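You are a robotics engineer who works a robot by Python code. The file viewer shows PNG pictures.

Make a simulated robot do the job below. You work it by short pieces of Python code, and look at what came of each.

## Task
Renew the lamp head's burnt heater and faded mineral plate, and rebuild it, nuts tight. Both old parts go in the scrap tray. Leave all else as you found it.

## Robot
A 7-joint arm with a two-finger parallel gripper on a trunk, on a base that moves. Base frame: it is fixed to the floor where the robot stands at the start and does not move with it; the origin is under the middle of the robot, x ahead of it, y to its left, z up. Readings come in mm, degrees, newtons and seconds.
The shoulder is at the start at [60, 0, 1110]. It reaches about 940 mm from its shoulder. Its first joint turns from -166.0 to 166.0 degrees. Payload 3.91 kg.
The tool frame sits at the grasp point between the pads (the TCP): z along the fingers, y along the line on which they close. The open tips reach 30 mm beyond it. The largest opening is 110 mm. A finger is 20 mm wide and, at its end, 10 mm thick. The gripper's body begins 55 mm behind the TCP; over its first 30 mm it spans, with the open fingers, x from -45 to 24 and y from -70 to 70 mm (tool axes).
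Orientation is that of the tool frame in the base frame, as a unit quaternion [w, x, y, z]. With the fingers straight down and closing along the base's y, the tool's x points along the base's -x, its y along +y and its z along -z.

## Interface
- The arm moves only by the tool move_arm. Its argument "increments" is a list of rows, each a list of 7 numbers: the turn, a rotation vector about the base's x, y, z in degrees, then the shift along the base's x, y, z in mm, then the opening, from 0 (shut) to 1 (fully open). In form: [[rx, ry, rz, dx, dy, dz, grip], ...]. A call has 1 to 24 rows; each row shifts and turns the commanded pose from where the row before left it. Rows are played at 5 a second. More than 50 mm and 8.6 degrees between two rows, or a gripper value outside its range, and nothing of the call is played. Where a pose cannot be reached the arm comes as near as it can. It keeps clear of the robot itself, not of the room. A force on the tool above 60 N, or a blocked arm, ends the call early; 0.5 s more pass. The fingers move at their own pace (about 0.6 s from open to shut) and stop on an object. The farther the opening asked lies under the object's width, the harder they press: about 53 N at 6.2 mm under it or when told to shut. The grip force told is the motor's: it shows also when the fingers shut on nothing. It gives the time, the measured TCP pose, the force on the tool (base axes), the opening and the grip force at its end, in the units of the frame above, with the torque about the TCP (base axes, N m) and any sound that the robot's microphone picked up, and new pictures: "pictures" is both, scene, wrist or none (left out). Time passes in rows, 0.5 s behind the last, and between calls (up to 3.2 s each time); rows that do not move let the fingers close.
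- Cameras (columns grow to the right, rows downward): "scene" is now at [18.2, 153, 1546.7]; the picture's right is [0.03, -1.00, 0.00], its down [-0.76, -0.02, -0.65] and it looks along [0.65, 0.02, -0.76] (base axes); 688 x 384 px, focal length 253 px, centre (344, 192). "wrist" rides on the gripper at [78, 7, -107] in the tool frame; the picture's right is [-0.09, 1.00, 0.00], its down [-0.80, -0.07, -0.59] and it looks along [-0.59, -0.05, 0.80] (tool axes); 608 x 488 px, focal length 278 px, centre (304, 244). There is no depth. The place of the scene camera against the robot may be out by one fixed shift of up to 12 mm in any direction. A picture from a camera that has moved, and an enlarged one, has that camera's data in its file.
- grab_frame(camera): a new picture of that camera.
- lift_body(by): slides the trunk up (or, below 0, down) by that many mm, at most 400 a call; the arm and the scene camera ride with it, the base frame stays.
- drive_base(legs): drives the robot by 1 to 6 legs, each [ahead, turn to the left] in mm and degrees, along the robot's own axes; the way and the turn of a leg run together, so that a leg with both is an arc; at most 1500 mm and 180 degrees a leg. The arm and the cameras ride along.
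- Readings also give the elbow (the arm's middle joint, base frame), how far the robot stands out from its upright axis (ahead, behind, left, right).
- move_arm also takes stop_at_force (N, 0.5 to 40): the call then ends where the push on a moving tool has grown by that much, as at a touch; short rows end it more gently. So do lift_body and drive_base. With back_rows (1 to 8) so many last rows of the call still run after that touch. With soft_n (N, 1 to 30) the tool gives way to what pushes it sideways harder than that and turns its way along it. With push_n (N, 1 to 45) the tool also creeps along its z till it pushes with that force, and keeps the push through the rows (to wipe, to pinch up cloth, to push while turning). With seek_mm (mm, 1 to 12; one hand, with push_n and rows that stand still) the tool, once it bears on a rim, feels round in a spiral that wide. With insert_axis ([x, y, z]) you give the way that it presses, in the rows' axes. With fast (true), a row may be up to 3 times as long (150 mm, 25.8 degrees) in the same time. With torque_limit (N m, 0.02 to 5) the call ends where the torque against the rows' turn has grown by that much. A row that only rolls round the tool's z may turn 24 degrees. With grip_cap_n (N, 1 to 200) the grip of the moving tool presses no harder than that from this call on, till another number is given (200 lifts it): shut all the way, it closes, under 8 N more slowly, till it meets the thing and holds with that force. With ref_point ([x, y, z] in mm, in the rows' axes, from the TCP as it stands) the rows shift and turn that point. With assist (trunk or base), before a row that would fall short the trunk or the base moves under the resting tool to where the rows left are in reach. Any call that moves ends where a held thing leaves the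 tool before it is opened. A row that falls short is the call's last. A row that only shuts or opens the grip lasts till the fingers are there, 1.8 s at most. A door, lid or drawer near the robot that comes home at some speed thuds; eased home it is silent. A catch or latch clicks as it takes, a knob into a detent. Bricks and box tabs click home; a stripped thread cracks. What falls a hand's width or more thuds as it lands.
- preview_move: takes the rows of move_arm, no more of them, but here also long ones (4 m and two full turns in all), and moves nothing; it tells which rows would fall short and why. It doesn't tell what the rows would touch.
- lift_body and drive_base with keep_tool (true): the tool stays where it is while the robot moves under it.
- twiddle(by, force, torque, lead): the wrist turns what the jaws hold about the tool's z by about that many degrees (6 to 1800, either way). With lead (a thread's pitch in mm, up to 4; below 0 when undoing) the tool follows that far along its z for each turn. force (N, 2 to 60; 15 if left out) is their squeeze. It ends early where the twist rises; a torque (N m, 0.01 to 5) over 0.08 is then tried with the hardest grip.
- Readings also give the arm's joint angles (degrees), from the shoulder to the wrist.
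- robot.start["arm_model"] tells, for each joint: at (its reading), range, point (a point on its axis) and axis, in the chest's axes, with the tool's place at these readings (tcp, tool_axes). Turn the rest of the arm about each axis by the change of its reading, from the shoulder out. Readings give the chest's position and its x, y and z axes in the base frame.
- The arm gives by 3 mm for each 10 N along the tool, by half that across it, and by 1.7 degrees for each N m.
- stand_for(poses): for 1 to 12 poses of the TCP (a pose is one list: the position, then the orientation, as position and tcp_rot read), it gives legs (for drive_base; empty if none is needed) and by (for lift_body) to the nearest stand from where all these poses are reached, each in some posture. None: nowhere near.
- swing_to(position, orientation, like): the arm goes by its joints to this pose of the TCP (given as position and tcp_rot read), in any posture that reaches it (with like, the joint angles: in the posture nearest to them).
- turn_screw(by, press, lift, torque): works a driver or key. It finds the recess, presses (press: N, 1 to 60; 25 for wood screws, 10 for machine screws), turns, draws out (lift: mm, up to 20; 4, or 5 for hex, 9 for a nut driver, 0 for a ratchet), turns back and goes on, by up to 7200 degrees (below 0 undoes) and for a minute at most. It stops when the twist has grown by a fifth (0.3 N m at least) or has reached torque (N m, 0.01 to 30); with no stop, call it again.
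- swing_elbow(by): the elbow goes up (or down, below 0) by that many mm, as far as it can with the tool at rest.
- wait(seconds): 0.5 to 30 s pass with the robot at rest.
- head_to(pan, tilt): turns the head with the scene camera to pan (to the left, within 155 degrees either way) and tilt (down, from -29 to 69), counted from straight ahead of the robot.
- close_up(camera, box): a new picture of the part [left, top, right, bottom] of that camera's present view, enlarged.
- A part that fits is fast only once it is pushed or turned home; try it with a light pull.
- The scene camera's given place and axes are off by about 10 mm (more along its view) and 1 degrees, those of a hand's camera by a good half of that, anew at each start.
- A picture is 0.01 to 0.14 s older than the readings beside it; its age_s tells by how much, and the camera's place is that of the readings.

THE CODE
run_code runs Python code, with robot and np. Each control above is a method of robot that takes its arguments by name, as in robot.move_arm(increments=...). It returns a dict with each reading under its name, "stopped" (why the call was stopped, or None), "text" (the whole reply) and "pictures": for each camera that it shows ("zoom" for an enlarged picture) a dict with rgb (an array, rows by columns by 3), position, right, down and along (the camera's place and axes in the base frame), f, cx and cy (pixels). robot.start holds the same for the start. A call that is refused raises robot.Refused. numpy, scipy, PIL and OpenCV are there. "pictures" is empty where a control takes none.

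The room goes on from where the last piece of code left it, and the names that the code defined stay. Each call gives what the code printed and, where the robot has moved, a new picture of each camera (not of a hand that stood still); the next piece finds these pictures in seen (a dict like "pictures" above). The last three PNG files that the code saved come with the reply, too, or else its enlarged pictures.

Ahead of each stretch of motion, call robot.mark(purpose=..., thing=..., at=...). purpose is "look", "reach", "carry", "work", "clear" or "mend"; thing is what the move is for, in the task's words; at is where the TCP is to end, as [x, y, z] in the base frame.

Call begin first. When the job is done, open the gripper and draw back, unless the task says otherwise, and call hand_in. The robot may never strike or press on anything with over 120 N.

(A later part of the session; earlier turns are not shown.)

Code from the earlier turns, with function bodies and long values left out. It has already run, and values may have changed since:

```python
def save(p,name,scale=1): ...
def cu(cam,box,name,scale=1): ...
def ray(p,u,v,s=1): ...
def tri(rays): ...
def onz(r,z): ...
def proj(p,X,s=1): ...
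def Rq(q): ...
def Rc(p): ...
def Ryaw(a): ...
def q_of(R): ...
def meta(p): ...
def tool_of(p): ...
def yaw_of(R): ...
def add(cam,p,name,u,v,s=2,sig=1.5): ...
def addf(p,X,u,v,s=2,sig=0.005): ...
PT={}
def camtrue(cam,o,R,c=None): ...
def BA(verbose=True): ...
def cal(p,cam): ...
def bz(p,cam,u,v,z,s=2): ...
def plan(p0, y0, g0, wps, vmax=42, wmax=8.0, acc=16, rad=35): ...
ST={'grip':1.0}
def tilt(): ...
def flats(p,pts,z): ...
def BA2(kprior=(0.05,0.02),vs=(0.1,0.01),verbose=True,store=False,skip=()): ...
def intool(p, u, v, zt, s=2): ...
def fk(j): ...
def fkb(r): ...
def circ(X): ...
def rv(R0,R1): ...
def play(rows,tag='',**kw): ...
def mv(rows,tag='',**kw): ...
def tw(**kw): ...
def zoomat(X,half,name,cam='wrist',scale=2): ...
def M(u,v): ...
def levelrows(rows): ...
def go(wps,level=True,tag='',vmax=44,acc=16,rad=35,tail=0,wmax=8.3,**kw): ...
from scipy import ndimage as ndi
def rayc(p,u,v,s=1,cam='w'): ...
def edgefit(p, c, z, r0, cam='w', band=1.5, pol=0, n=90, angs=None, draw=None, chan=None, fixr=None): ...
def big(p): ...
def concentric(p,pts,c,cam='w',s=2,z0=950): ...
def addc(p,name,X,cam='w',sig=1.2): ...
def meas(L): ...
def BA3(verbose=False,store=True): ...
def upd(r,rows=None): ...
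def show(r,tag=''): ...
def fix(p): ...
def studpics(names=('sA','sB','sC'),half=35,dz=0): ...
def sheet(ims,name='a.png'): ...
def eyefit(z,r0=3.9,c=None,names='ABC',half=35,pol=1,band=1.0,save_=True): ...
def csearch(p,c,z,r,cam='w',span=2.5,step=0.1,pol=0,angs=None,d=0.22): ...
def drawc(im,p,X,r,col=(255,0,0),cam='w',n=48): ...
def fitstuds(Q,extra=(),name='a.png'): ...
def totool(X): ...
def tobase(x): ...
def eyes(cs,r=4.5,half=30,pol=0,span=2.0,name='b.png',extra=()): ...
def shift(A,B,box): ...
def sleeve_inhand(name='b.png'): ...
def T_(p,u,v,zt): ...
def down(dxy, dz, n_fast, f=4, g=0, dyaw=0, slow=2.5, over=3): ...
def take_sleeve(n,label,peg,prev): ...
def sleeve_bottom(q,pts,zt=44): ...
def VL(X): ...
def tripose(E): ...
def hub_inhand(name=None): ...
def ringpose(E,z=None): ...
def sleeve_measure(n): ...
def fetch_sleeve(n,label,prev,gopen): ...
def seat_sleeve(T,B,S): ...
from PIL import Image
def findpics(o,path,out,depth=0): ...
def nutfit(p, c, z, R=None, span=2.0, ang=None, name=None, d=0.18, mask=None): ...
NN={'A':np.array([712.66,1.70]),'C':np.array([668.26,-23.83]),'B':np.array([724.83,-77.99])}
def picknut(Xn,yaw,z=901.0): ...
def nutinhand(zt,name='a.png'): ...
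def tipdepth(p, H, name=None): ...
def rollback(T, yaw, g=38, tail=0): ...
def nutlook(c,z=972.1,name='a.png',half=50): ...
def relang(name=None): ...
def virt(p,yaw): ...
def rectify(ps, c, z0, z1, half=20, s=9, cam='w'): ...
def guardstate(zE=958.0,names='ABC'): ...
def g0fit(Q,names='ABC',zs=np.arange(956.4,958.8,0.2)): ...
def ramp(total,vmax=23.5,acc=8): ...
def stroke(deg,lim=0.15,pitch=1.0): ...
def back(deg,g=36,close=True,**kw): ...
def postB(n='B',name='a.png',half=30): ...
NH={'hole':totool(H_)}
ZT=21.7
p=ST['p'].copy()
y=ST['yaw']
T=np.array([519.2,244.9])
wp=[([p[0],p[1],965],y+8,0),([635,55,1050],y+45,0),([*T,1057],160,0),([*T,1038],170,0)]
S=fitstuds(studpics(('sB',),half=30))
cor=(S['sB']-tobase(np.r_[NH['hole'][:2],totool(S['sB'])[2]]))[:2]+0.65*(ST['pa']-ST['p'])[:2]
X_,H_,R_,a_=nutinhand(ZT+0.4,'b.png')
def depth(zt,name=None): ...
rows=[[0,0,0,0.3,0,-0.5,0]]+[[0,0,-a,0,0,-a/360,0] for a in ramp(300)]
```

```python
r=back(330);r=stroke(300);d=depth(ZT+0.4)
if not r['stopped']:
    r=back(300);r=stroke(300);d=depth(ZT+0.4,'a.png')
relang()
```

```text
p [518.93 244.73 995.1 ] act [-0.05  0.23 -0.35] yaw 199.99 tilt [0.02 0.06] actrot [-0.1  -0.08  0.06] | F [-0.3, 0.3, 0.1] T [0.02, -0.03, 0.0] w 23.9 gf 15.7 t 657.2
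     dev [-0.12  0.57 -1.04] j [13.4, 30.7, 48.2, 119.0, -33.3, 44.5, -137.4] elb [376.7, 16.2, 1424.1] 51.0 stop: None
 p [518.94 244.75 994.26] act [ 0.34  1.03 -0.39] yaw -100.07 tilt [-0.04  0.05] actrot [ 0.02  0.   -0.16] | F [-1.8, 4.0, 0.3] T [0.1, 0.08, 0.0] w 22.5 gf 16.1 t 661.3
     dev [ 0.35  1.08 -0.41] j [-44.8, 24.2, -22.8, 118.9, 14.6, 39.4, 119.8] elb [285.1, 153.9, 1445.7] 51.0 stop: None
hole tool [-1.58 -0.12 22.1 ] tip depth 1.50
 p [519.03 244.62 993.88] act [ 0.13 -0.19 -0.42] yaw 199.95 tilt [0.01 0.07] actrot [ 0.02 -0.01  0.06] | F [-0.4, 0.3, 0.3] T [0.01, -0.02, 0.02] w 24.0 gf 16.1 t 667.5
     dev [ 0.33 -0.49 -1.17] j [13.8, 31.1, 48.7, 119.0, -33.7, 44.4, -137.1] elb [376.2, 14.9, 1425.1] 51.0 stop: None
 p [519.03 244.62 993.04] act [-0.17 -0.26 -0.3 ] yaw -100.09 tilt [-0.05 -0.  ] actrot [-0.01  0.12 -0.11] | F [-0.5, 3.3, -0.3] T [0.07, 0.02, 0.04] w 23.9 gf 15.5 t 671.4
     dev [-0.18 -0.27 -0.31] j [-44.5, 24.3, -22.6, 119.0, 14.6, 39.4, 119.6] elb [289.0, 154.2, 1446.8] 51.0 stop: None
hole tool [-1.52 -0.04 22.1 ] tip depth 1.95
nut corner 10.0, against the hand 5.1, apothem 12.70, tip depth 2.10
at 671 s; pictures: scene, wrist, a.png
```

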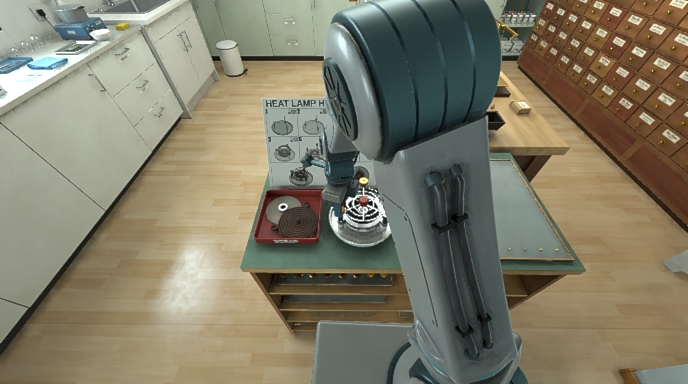

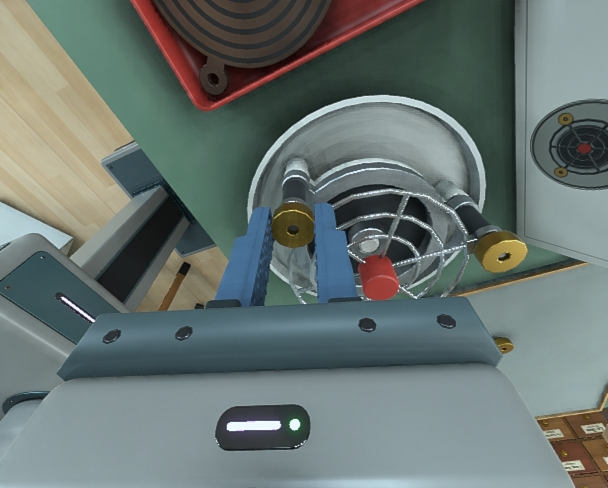

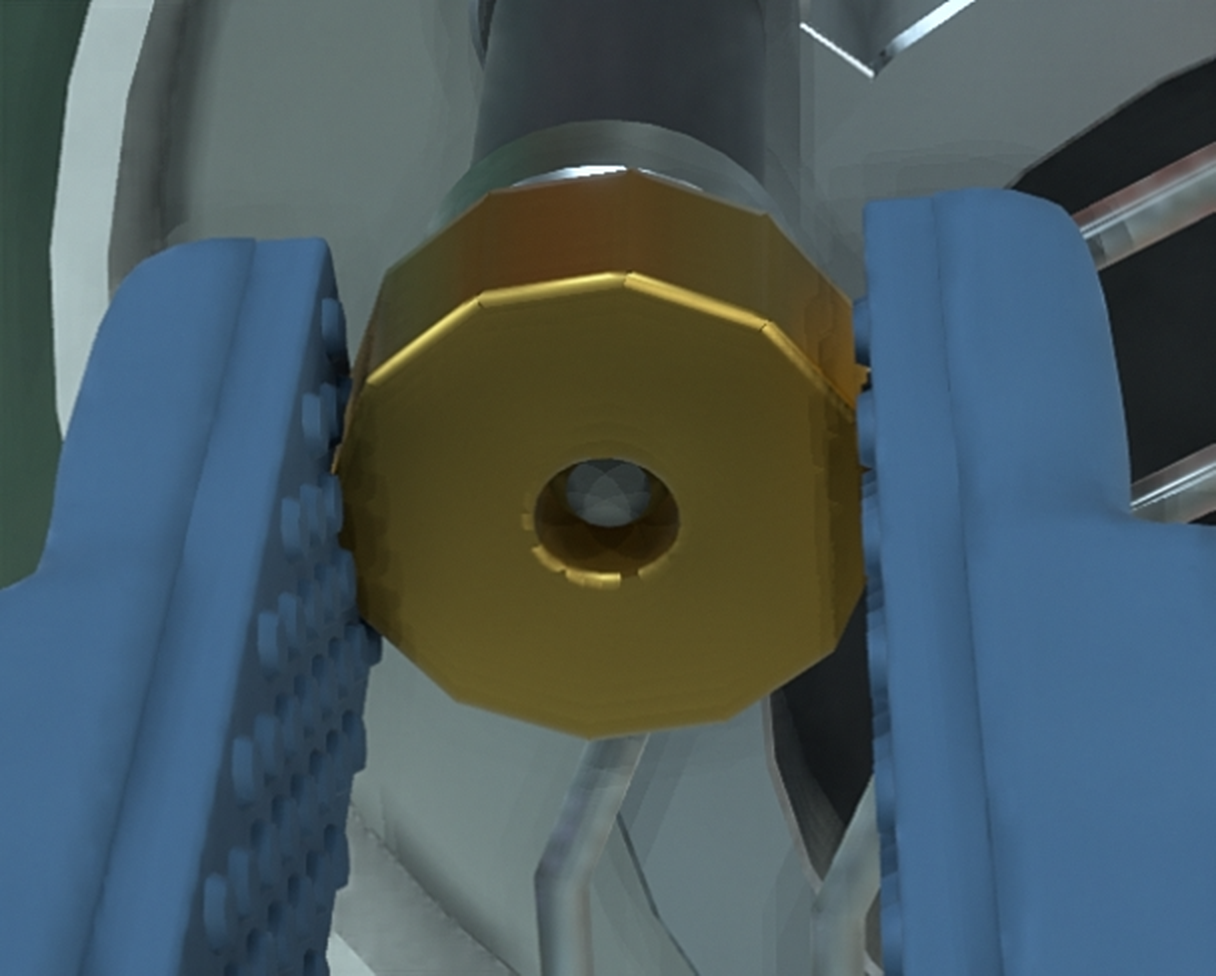

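```python
def backs(deg,shift,g=36,**kw):
    rows=[[0,0,0,*shift,g]]+[[0,0,a,0,0,0,g] for a in ramp(deg,acc=10)]+[[0,0,0,0,0,0,0]]
    return mv(rows,**kw)
r=backs(270,[-0.6,-0.1,0.3],grip_cap_n=40);depth(ZT)
rows=[[0,0,-a,0.6*a/200,0,-a/360,0] for a in [7,15,21,21,17,12,8,6]+[5]*16]
r=mv(rows,torque_limit=0.17)
print(r['ft_torque']);relang();depth(ZT,'a.png')
```

```text
p [518.38 244.52 993.23] act [-0.06  0.01 -0.13] yaw 169.90 tilt [-0.01  0.05] actrot [ 0.01  0.   -0.03] | F [-0.5, 1.2, -0.2] T [0.01, 0.01, 0.03] w 23.4 gf 36.6 t 675.9
     dev [-0.16  0.02 -0.36] j [8.5, 28.4, 41.5, 119.2, -27.9, 42.2, -112.0] elb [363.6, 31.9, 1434.7] 51.0 stop: None
hole tool [-0.78  0.09 21.7 ] tip depth 2.10
 p [519.18 244.69 992.66] act [ 0.29  0.2  -0.05] yaw 45.74 tilt [-0.17  0.27] actrot [ 0. -0.  0.] | F [-1.6, 0.6, 1.2] T [0.01, 0.0, -0.04] w 23.3 gf 35.9 t 681.0
     dev [ 0.78  0.55 -0.14] j [-15.9, 23.0, 11.6, 119.3, -7.4, 38.0, -6.3] elb [323.9, 91.1, 1449.3] 51.0 stop: stopped in row 12: the torque grew by the amount asked; the commanded pose is now the measured one
[0.01, 0.0, -0.04]
nut corner 6.5, against the hand 5.8, apothem 12.70, tip depth 1.55
hole tool [-1.06  0.12 21.71] tip depth 2.00
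at 681 s; pictures: scene, wrist, a.png
```

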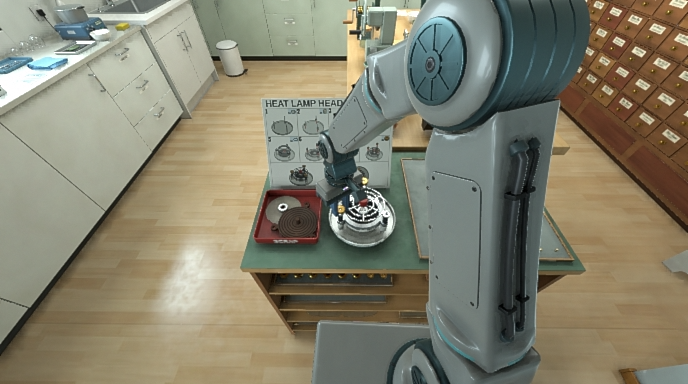

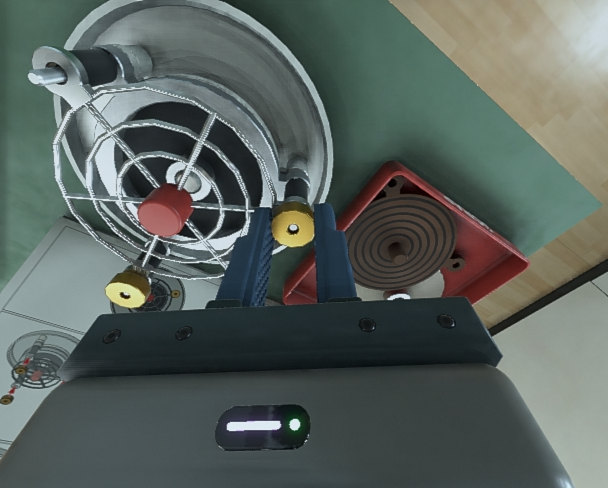

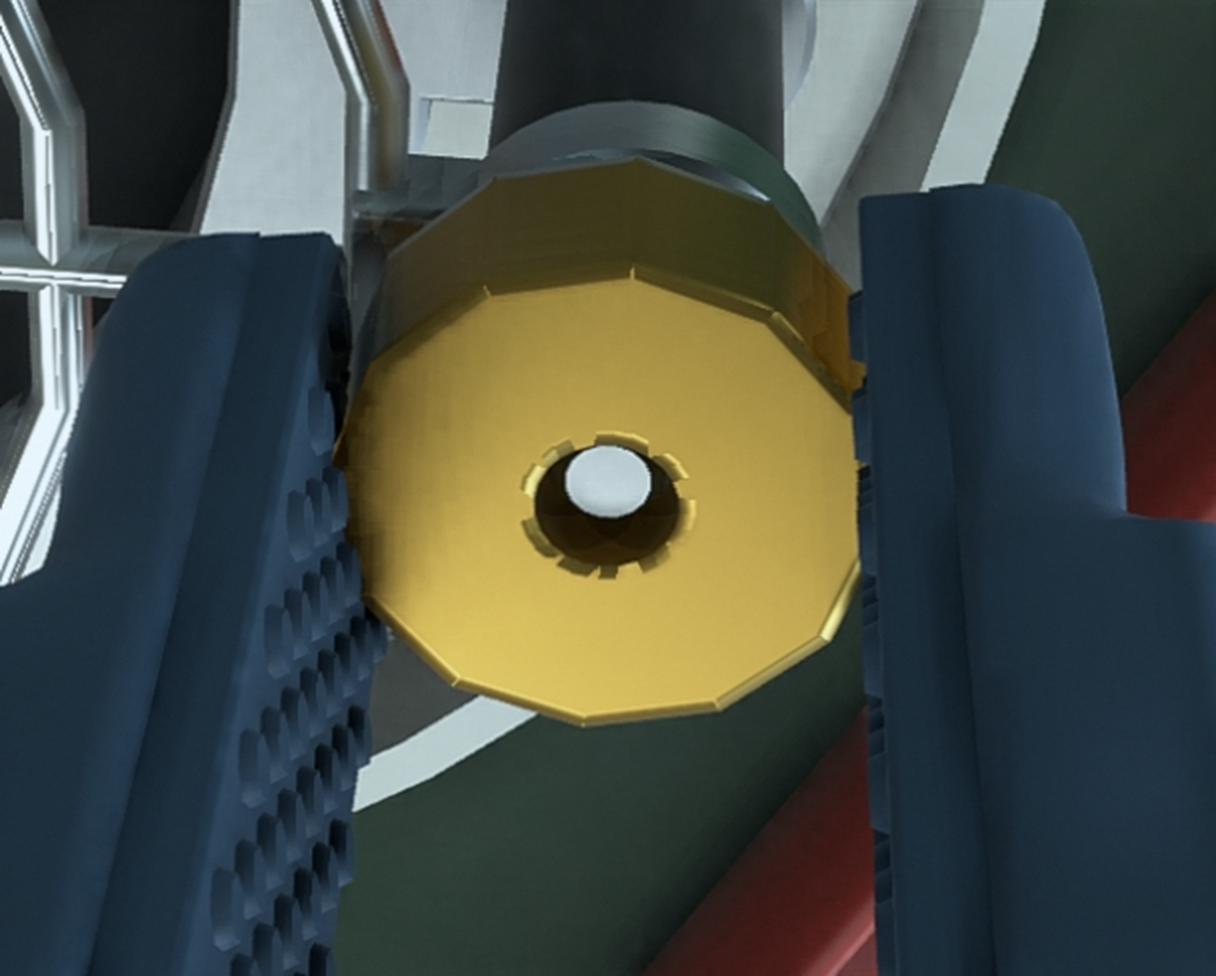

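```python
r=mv([[0,0,-a,0,0,-a/360,0] for a in [2,3,3,3,3,2]],torque_limit=0.36)
print(r['ft_torque']);relang('a.png')
PA=postB('A',name='b.png')
```

```text
p [519.17 244.69 992.61] act [-0.25  0.05 -0.17] yaw 30.10 tilt [-0.07  0.34] actrot [-0.01 -0.02  0.26] | F [-0.3, 3.0, 0.5] T [-0.01, 0.05, 0.15] w 23.3 gf 36.6 t 683.3
     dev [-0.27  0.05 -0.17] j [-19.0, 22.8, 7.9, 119.3, -5.2, 37.9, 7.0] elb [321.6, 98.9, 1453.0] 51.0 stop: None
[-0.01, 0.05, 0.15]
nut corner 19.2, against the hand 4.1, apothem 12.25, tip depth 1.50
A tip [530.54 117.33] eyelet off [-1.13  0.2 ] across 0.67 along -0.93 = height -1.02 if centred scores 3.0 1.4
at 683 s; pictures: scene, wrist, a.png, b.png
```

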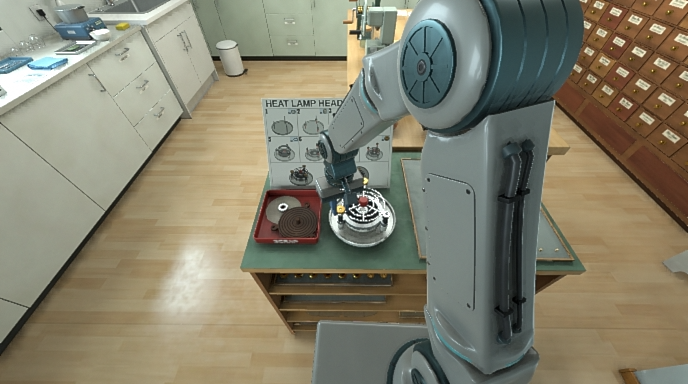

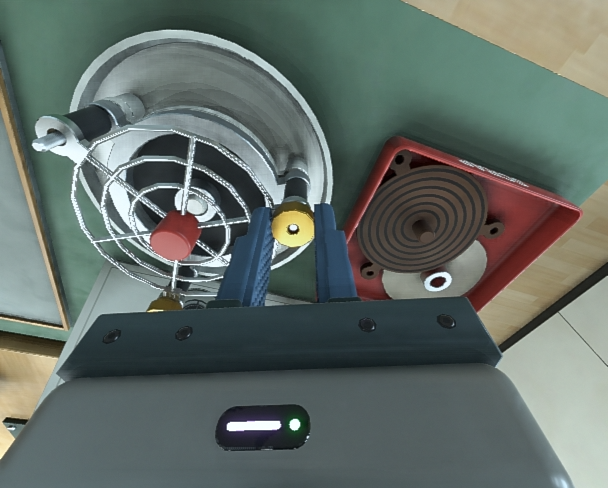

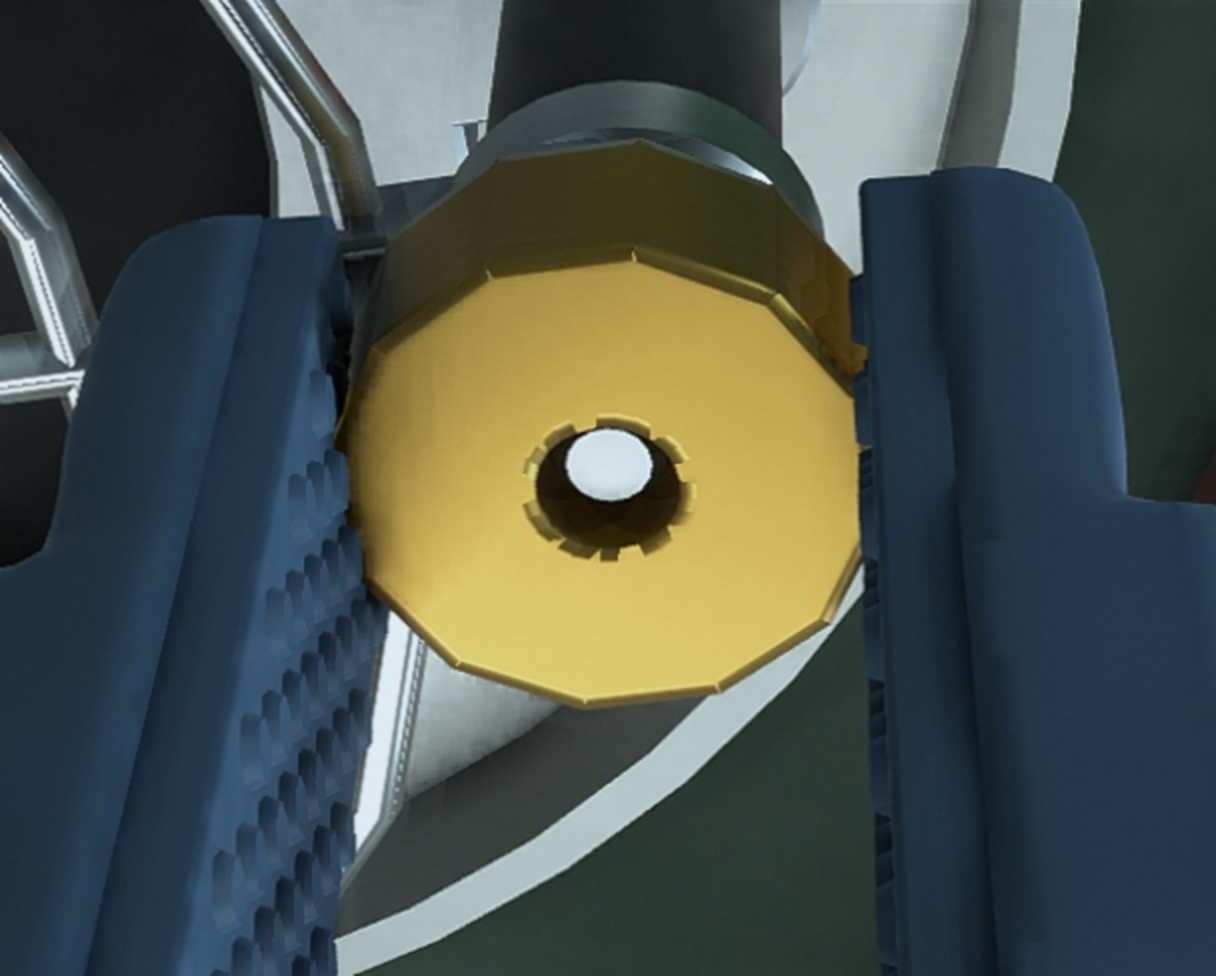

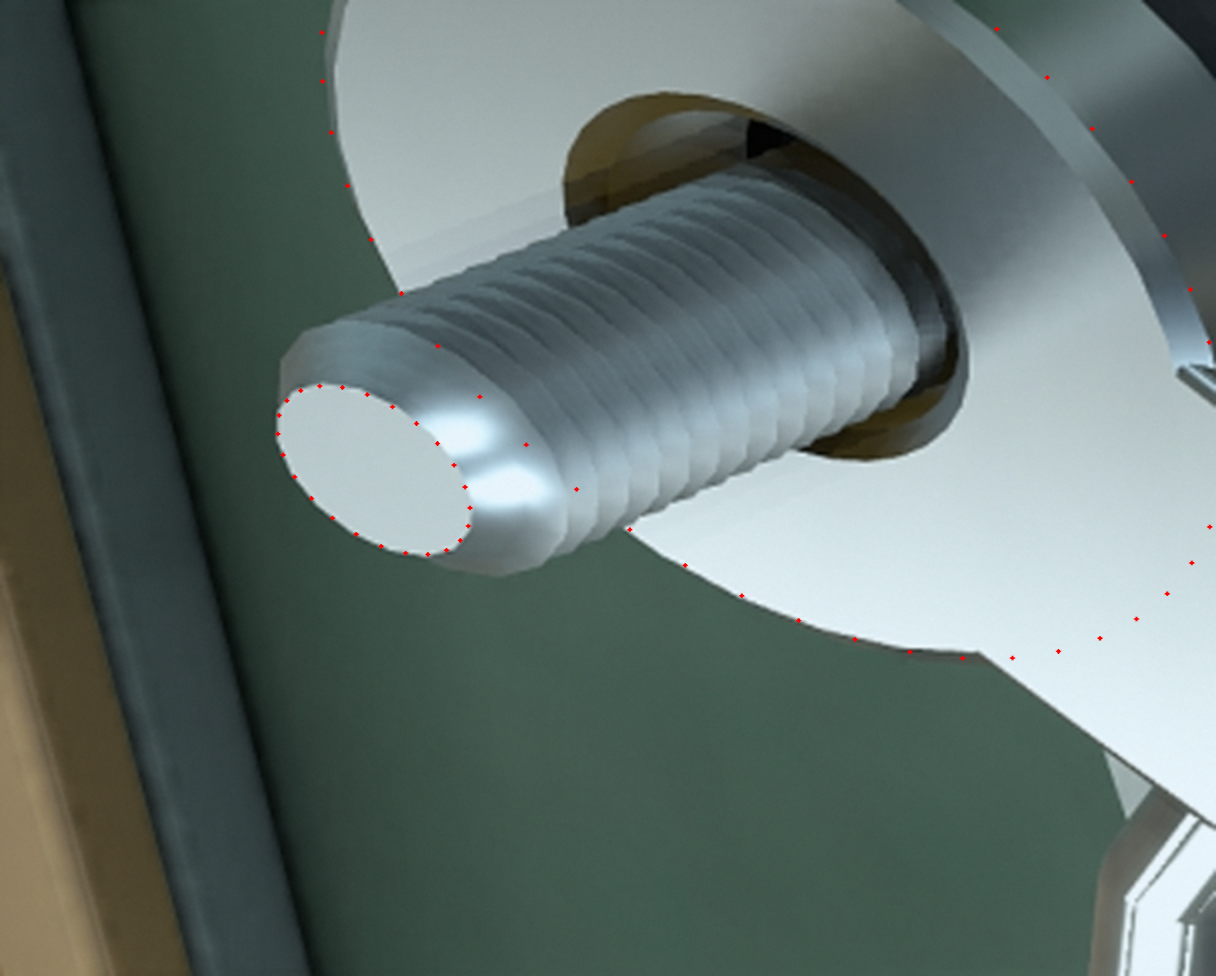

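```python
qs=cu('scene',[325,172,400,248],'c.png',2)
qa_=zoomat(PT['sA']-[0,0,30],75,'a.png')
print(ST['r']['text'])
```

```text
clock: 683.3
position: [518.7, 244.1, 992.5]
tcp_rot: [0.004, -0.263, 0.965, 0.0]
force: [-0.3, 3.0, 0.5]
ft_torque: [-0.01, 0.05, 0.15]
gripper_width: 23.3
grasp_force: 36.6
joint angles: [-19.0, 22.8, 7.9, 119.3, -5.2, 37.9, 7.0]
elbow: [321.6, 98.9, 1453.0]
joints allow a turn about the tool's z of: [230.0, -230.0]
trunk travel left (down, up): [-559.0, 51.0]
robot x, y, heading: [99.3, 1.9, 6.9]
stands out: [504.0, 257.0, 258.0, 258.0]
chest position: [99.3, 6.2, 1113.4]
chest axes: [[0.9925, 0.1222, 0.0], [-0.1222, 0.9925, -0.0004], [0.0, 0.0004, 1.0]]
head pan, tilt: [1.8, 49.7]
at 683 s; pictures: c.png, a.png
```

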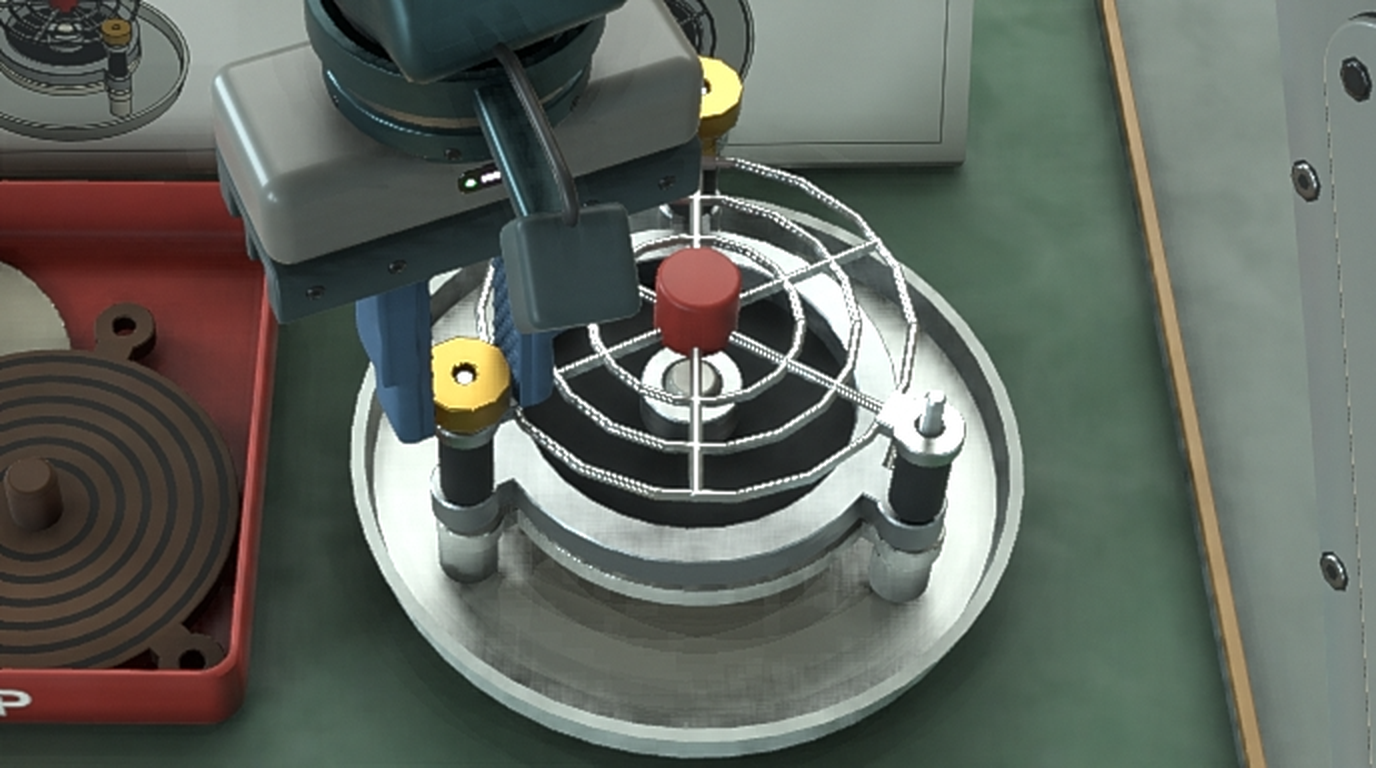

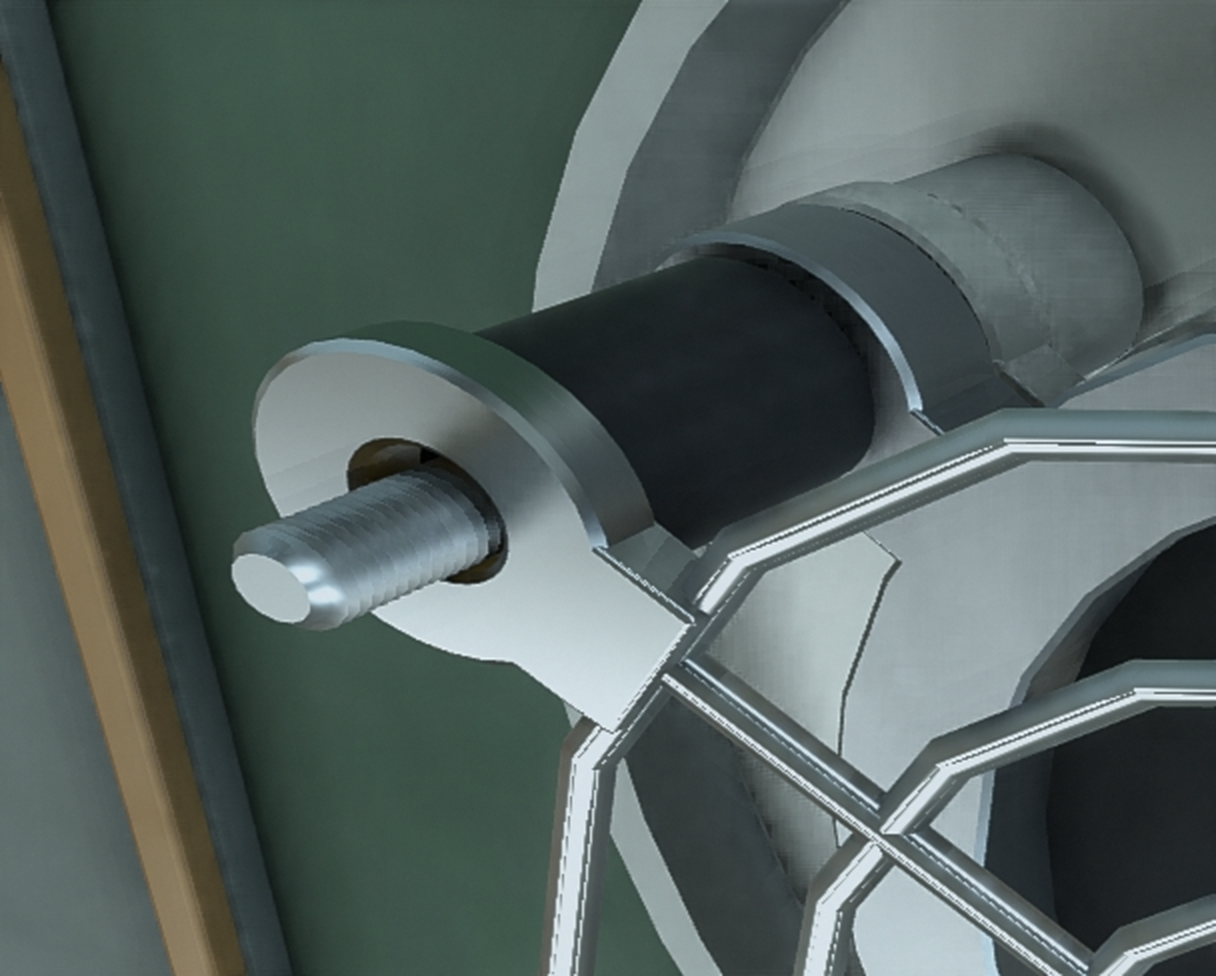

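```python
r=mv([[0,0,-a,0,0,-a/360,0] for a in [2,3,3,3,3,3,2]],torque_limit=0.22)
print(r['ft_torque']);relang('a.png')
PA=postB('A',name='b.png')
```

```text
p [519.25 244.77 992.58] act [0.1  0.11 0.02] yaw 11.22 tilt [0.07 0.35] actrot [-0.03 -0.01  0.14] | F [-1.2, -0.1, 0.5] T [-0.05, -0.02, 0.22] w 23.3 gf 36.2 t 684.9
     dev [0.27 0.3  0.07] j [-23.0, 22.7, 3.4, 119.2, -2.5, 37.9, 23.7] elb [315.6, 107.6, 1452.7] 51.0 stop: None
[-0.05, -0.02, 0.22]
nut corner 0.5, against the hand 4.3, apothem 12.30, tip depth 1.50
A tip [531.56 117.32] eyelet off [-0.9   0.23] across 0.56 along -0.74 = height -0.68 if centred scores 2.6 1.6
at 685 s; pictures: scene, wrist, a.png, b.png
```

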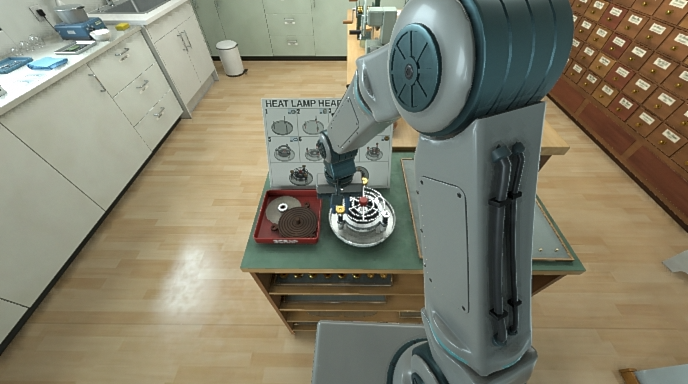

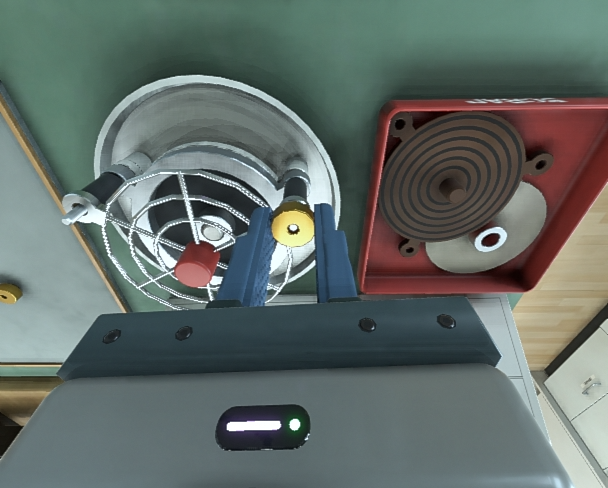

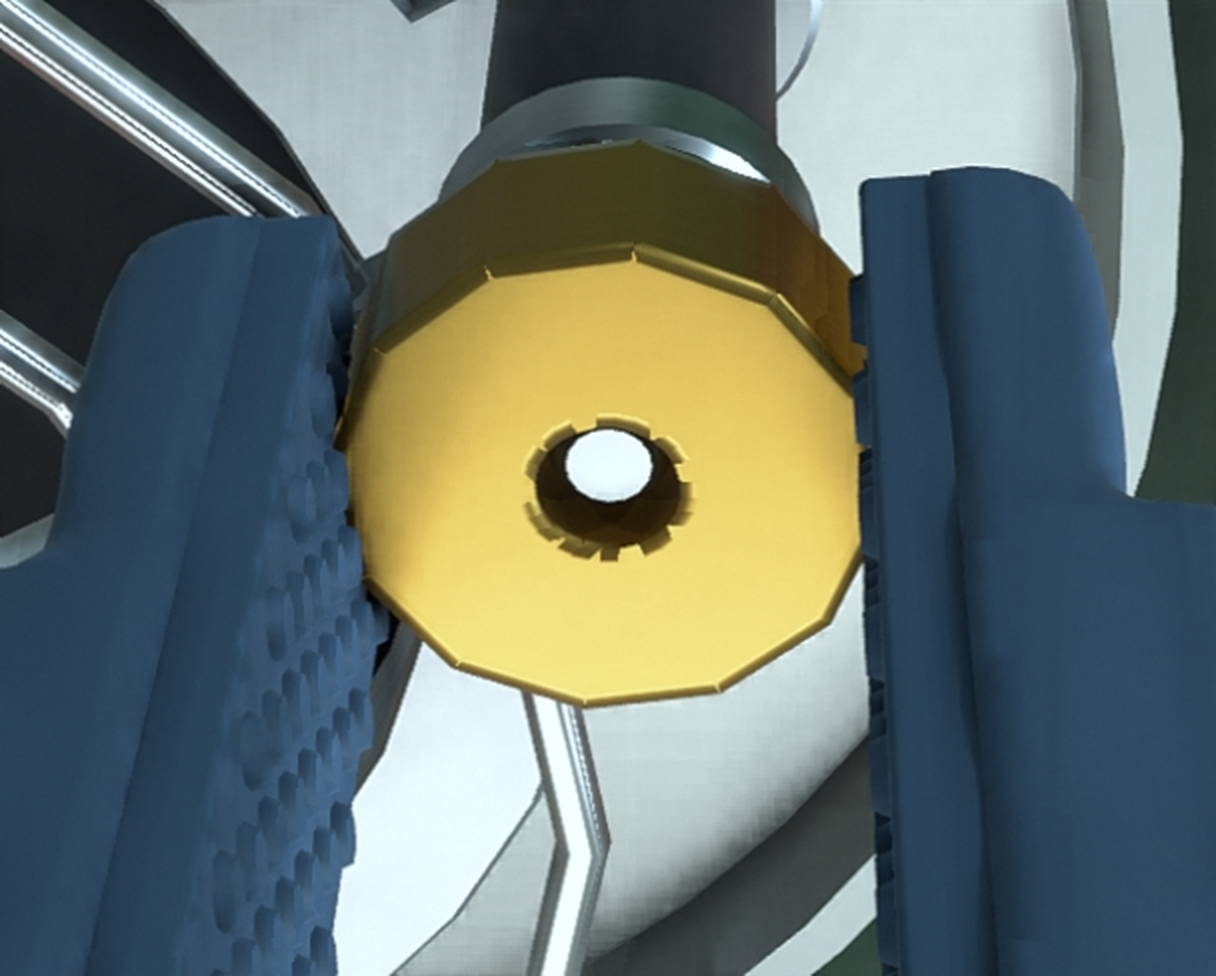

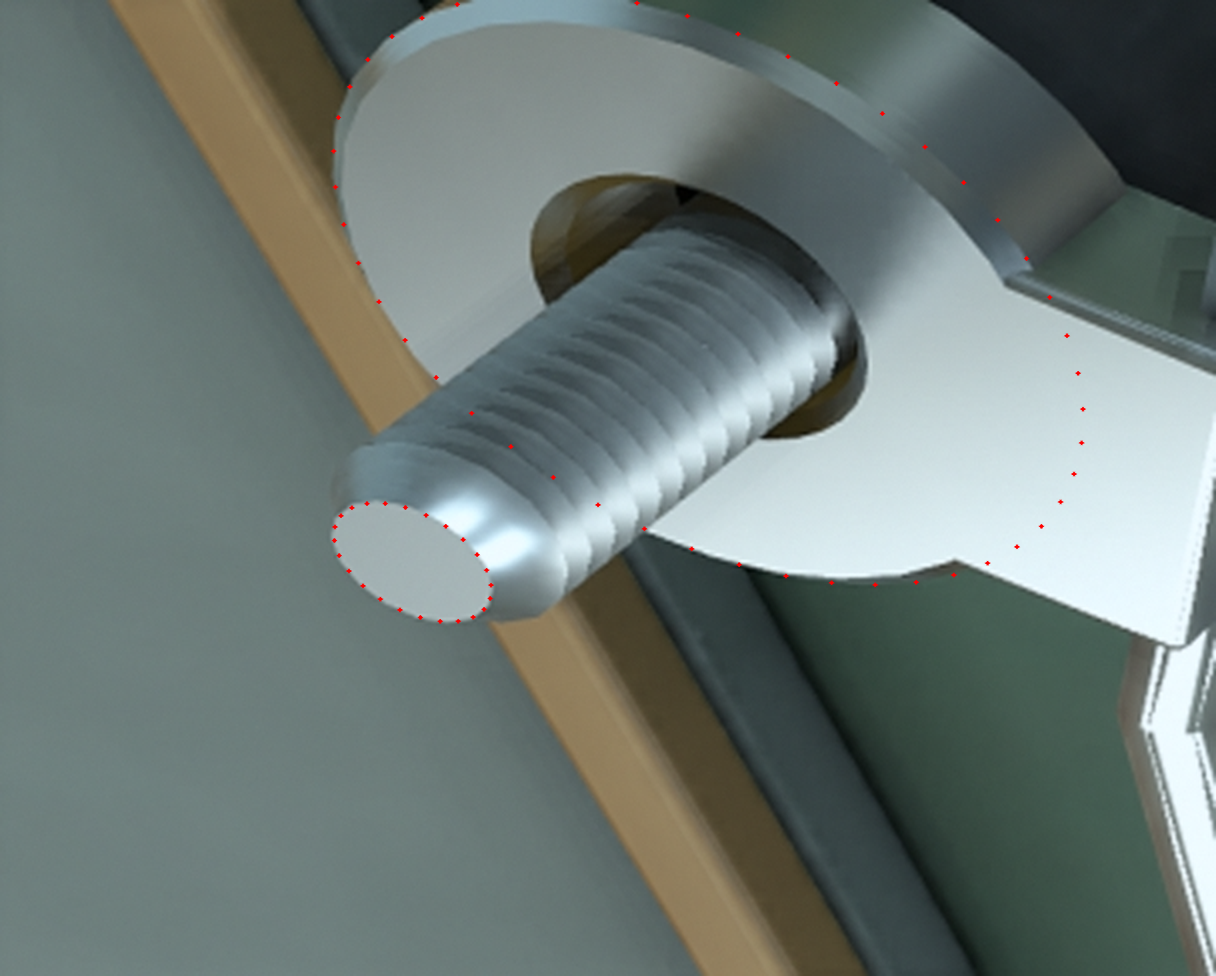

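```python
NN['B']=np.array([725.1,-78.1])
best=None
for yw in (72,75.5,78,80,82,85):
    q=virt([*NN['B'],930],yw);print(yw,[np.round(proj(q,np.r_[PT[s][:2],h])) for s in ('sA','sB') for h in (965,950)])
p=ST['p'].copy();y=ST['yaw']
robot.mark(purpose='clear',thing='second brass nut',at=[p[0],p[1],1025])
mv([[0,0,0,0,0,0,38]])
robot.mark(purpose='reach',thing='third brass nut',at=[*NN['B'],901])
r=go([([p[0],p[1],1028],y,38),([660,25,1025],62,38),([*NN['B'],975],78,38),([*NN['B'],930],78,38)],rad=22,acc=13,vmax=42)
qn=zoomat(np.r_[NN['B'],879.5],45,None);X_,a_,R_,s_,im=nutfit(qn,NN['B'],879.1);H_,sc=csearch(qn,X_,879.0,3.4,span=0.8,step=0.04,pol=1);print('B',X_,a_,R_,H_,totool(H_))
ims=[]
for s in ('sA','sB'):
    V_=[zoomat(np.r_[PT[s][:2],h],32,None) for h in (885,935,910,966,955)];ims.append(rectify(V_,PT[s],875,982))
Image.fromarray(np.hstack(ims)).save('a.png')
```

```text
72 [array([691., 420.]), array([667., 395.]), array([656., 475.]), array([639., 454.])]
75.5 [array([662., 429.]), array([640., 406.]), array([625., 481.]), array([610., 461.])]
78 [array([642., 436.]), array([622., 412.]), array([604., 485.]), array([591., 465.])]
80 [array([627., 440.]), array([608., 417.]), array([588., 488.]), array([576., 468.])]
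82 [array([612., 444.]), array([595., 421.]), array([573., 490.]), array([562., 471.])]
85 [array([591., 450.]), array([575., 428.]), array([551., 494.]), array([541., 475.])]
 p [519.31 244.6  992.53] act [ 0.09 -0.26 -0.08] yaw 11.09 tilt [0.08 0.36] actrot [-0.02 -0.01 -0.22] | F [-0.29, -0.04, 0.12] T [0.0, -0.01, 0.0] w 38.4 gf 0.1 t 685.4
     dev [ 0.22 -0.68 -0.2 ] j [-23.0, 22.7, 3.2, 119.3, -2.4, 37.8, 24.1] elb [315.6, 107.6, 1452.7] 51.0 stop: None
 p [725.08 -78.09 930.03] act [-0.13  0.08  0.21] yaw 77.99 tilt [ 0. -0.] actrot [-0.06  0.07 -0.09] | F [-0.3, -0.5, -0.4] T [0.02, 0.02, -0.05] w 38.4 gf 0.1 t 688.7
     dev [-0.17  0.11  0.27] j [23.3, 45.9, 10.6, 89.1, -10.6, 46.1, -79.3] elb [446.2, -63.4, 1350.6] 51.0 stop: None
B [724.75 -77.57 879.1 ] 0.2414255993327989 12.965042221635708 [724.87 -77.41 879.  ] [-0.63  0.16 51.24]
elevation 19.3
elevation 14.3
at 689 s; pictures: scene, wrist, a.png
```

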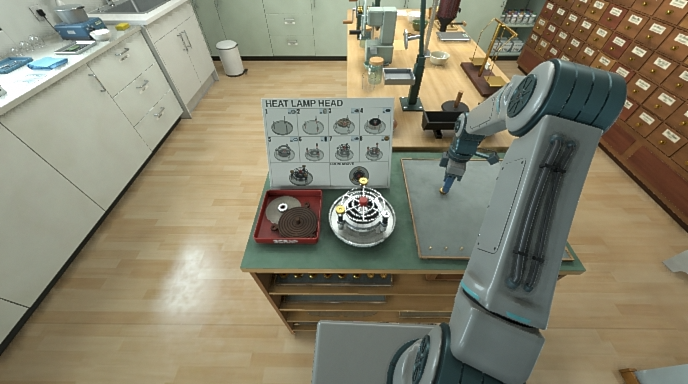

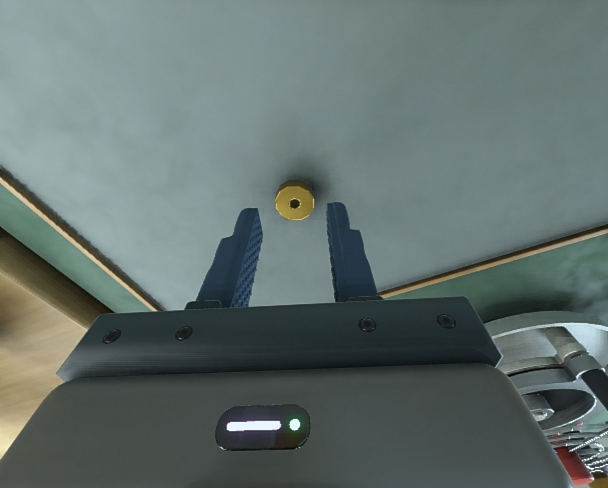

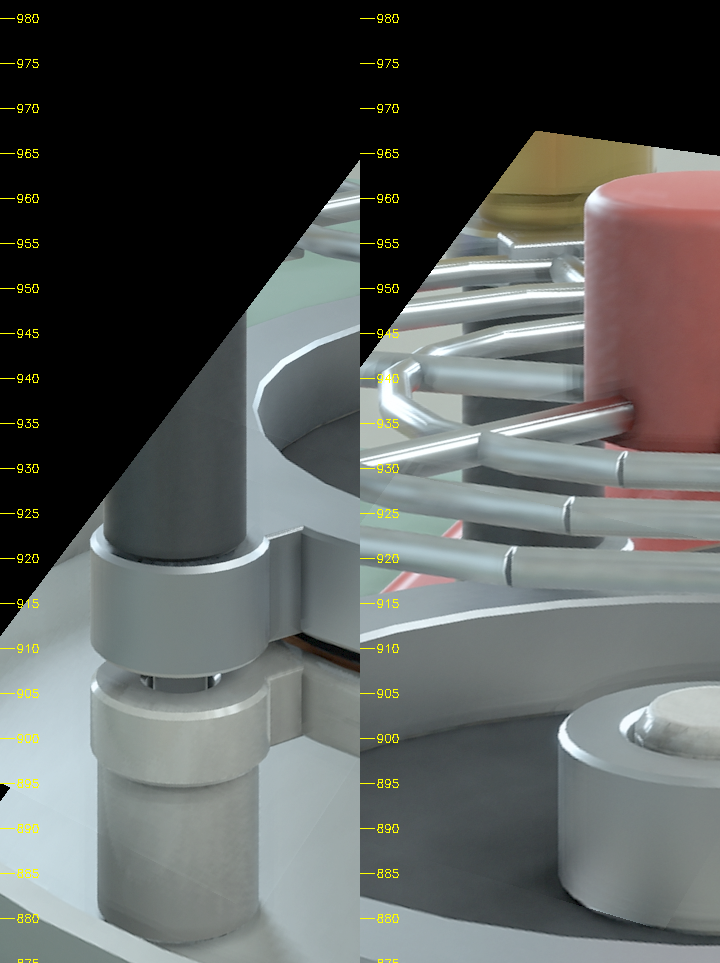

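```python
r=picknut(np.array([724.85,-77.5]),75.3)
X_,H_,R_,a_=nutinhand(ST['pa'][2]-879.1,'c.png');ZT=ST['pa'][2]-879.5;NH={'hole':totool(H_)}
assert 21.5<r['gripper_width']<25.5 and np.linalg.norm(NH['hole'][:2])<1.2
p=ST['p'].copy();y=ST['yaw'];T=np.array([533.3,117.7])
robot.mark(purpose='carry',thing='third brass nut',at=[*T,997])
wp=[([p[0],p[1],965],y+8,0),([660,-10,1045],y+38,0),([*T,1055],150,0),([*T,1038],160,0)]
r=go(wp,vmax=42,acc=13,rad=22)
X_,H_,R_,a_=nutinhand(ZT+0.4,'b.png');NH={'hole':totool(H_)}
S=fitstuds(studpics(('sA',),half=30));print(S['sA'],totool(S['sA']))
PA2=postB('A',name='c.png')
```

```text
p [725.18 -77.68 900.94] act [ 0.39 -0.21 -0.09] yaw 75.23 tilt [ 0.02 -0.05] actrot [-0.04  0.09 -0.13] | F [0.6, 0.1, -0.1] T [-0.01, 0.0, 0.0] w 23.9 gf 16.1 t 691.3
     dev [ 0.99 -0.54 -0.24] j [22.5, 48.8, 9.4, 89.0, -10.5, 43.2, -76.6] elb [460.5, -64.7, 1338.0] 51.0 stop: None
[725.96 -77.02 879.1 ] corner 1.5 R 12.80 s 2.40 tool [-0.98 -0.2  21.74] hole tool [-0.88  0.15 21.84]
 p [ 533.3   117.72 1038.02] act [-0.01  0.17  0.13] yaw 160.00 tilt [-0.01  0.  ] actrot [ 0.12 -0.01  0.02] | F [0.1, 0.5, -0.1] T [0.05, 0.02, 0.01] w 23.9 gf 16.4 t 694.6
     dev [-0.02  0.21  0.17] j [25.2, 16.3, 38.2, 124.1, -14.3, 43.8, -130.7] elb [293.2, -8.1, 1470.1] 51.0 stop: None
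[ 532.6   118.06 1016.4 ] corner 24.9 R 13.08 s 2.70 tool [-0.69  0.12 21.75] hole tool [-0.82  0.12 21.85]
sA [-0.35 -0.36  0.  ] 1.24
[533.12 117.03 970.38] [ 0.18  1.01 67.77]
A tip [533.12 117.  ] eyelet off [-0.76  0.1 ] across -0.27 along 0.72 = height 1.57 if centred scores 1.2 1.6
at 695 s; pictures: scene, wrist, b.png, a.png, c.png
```

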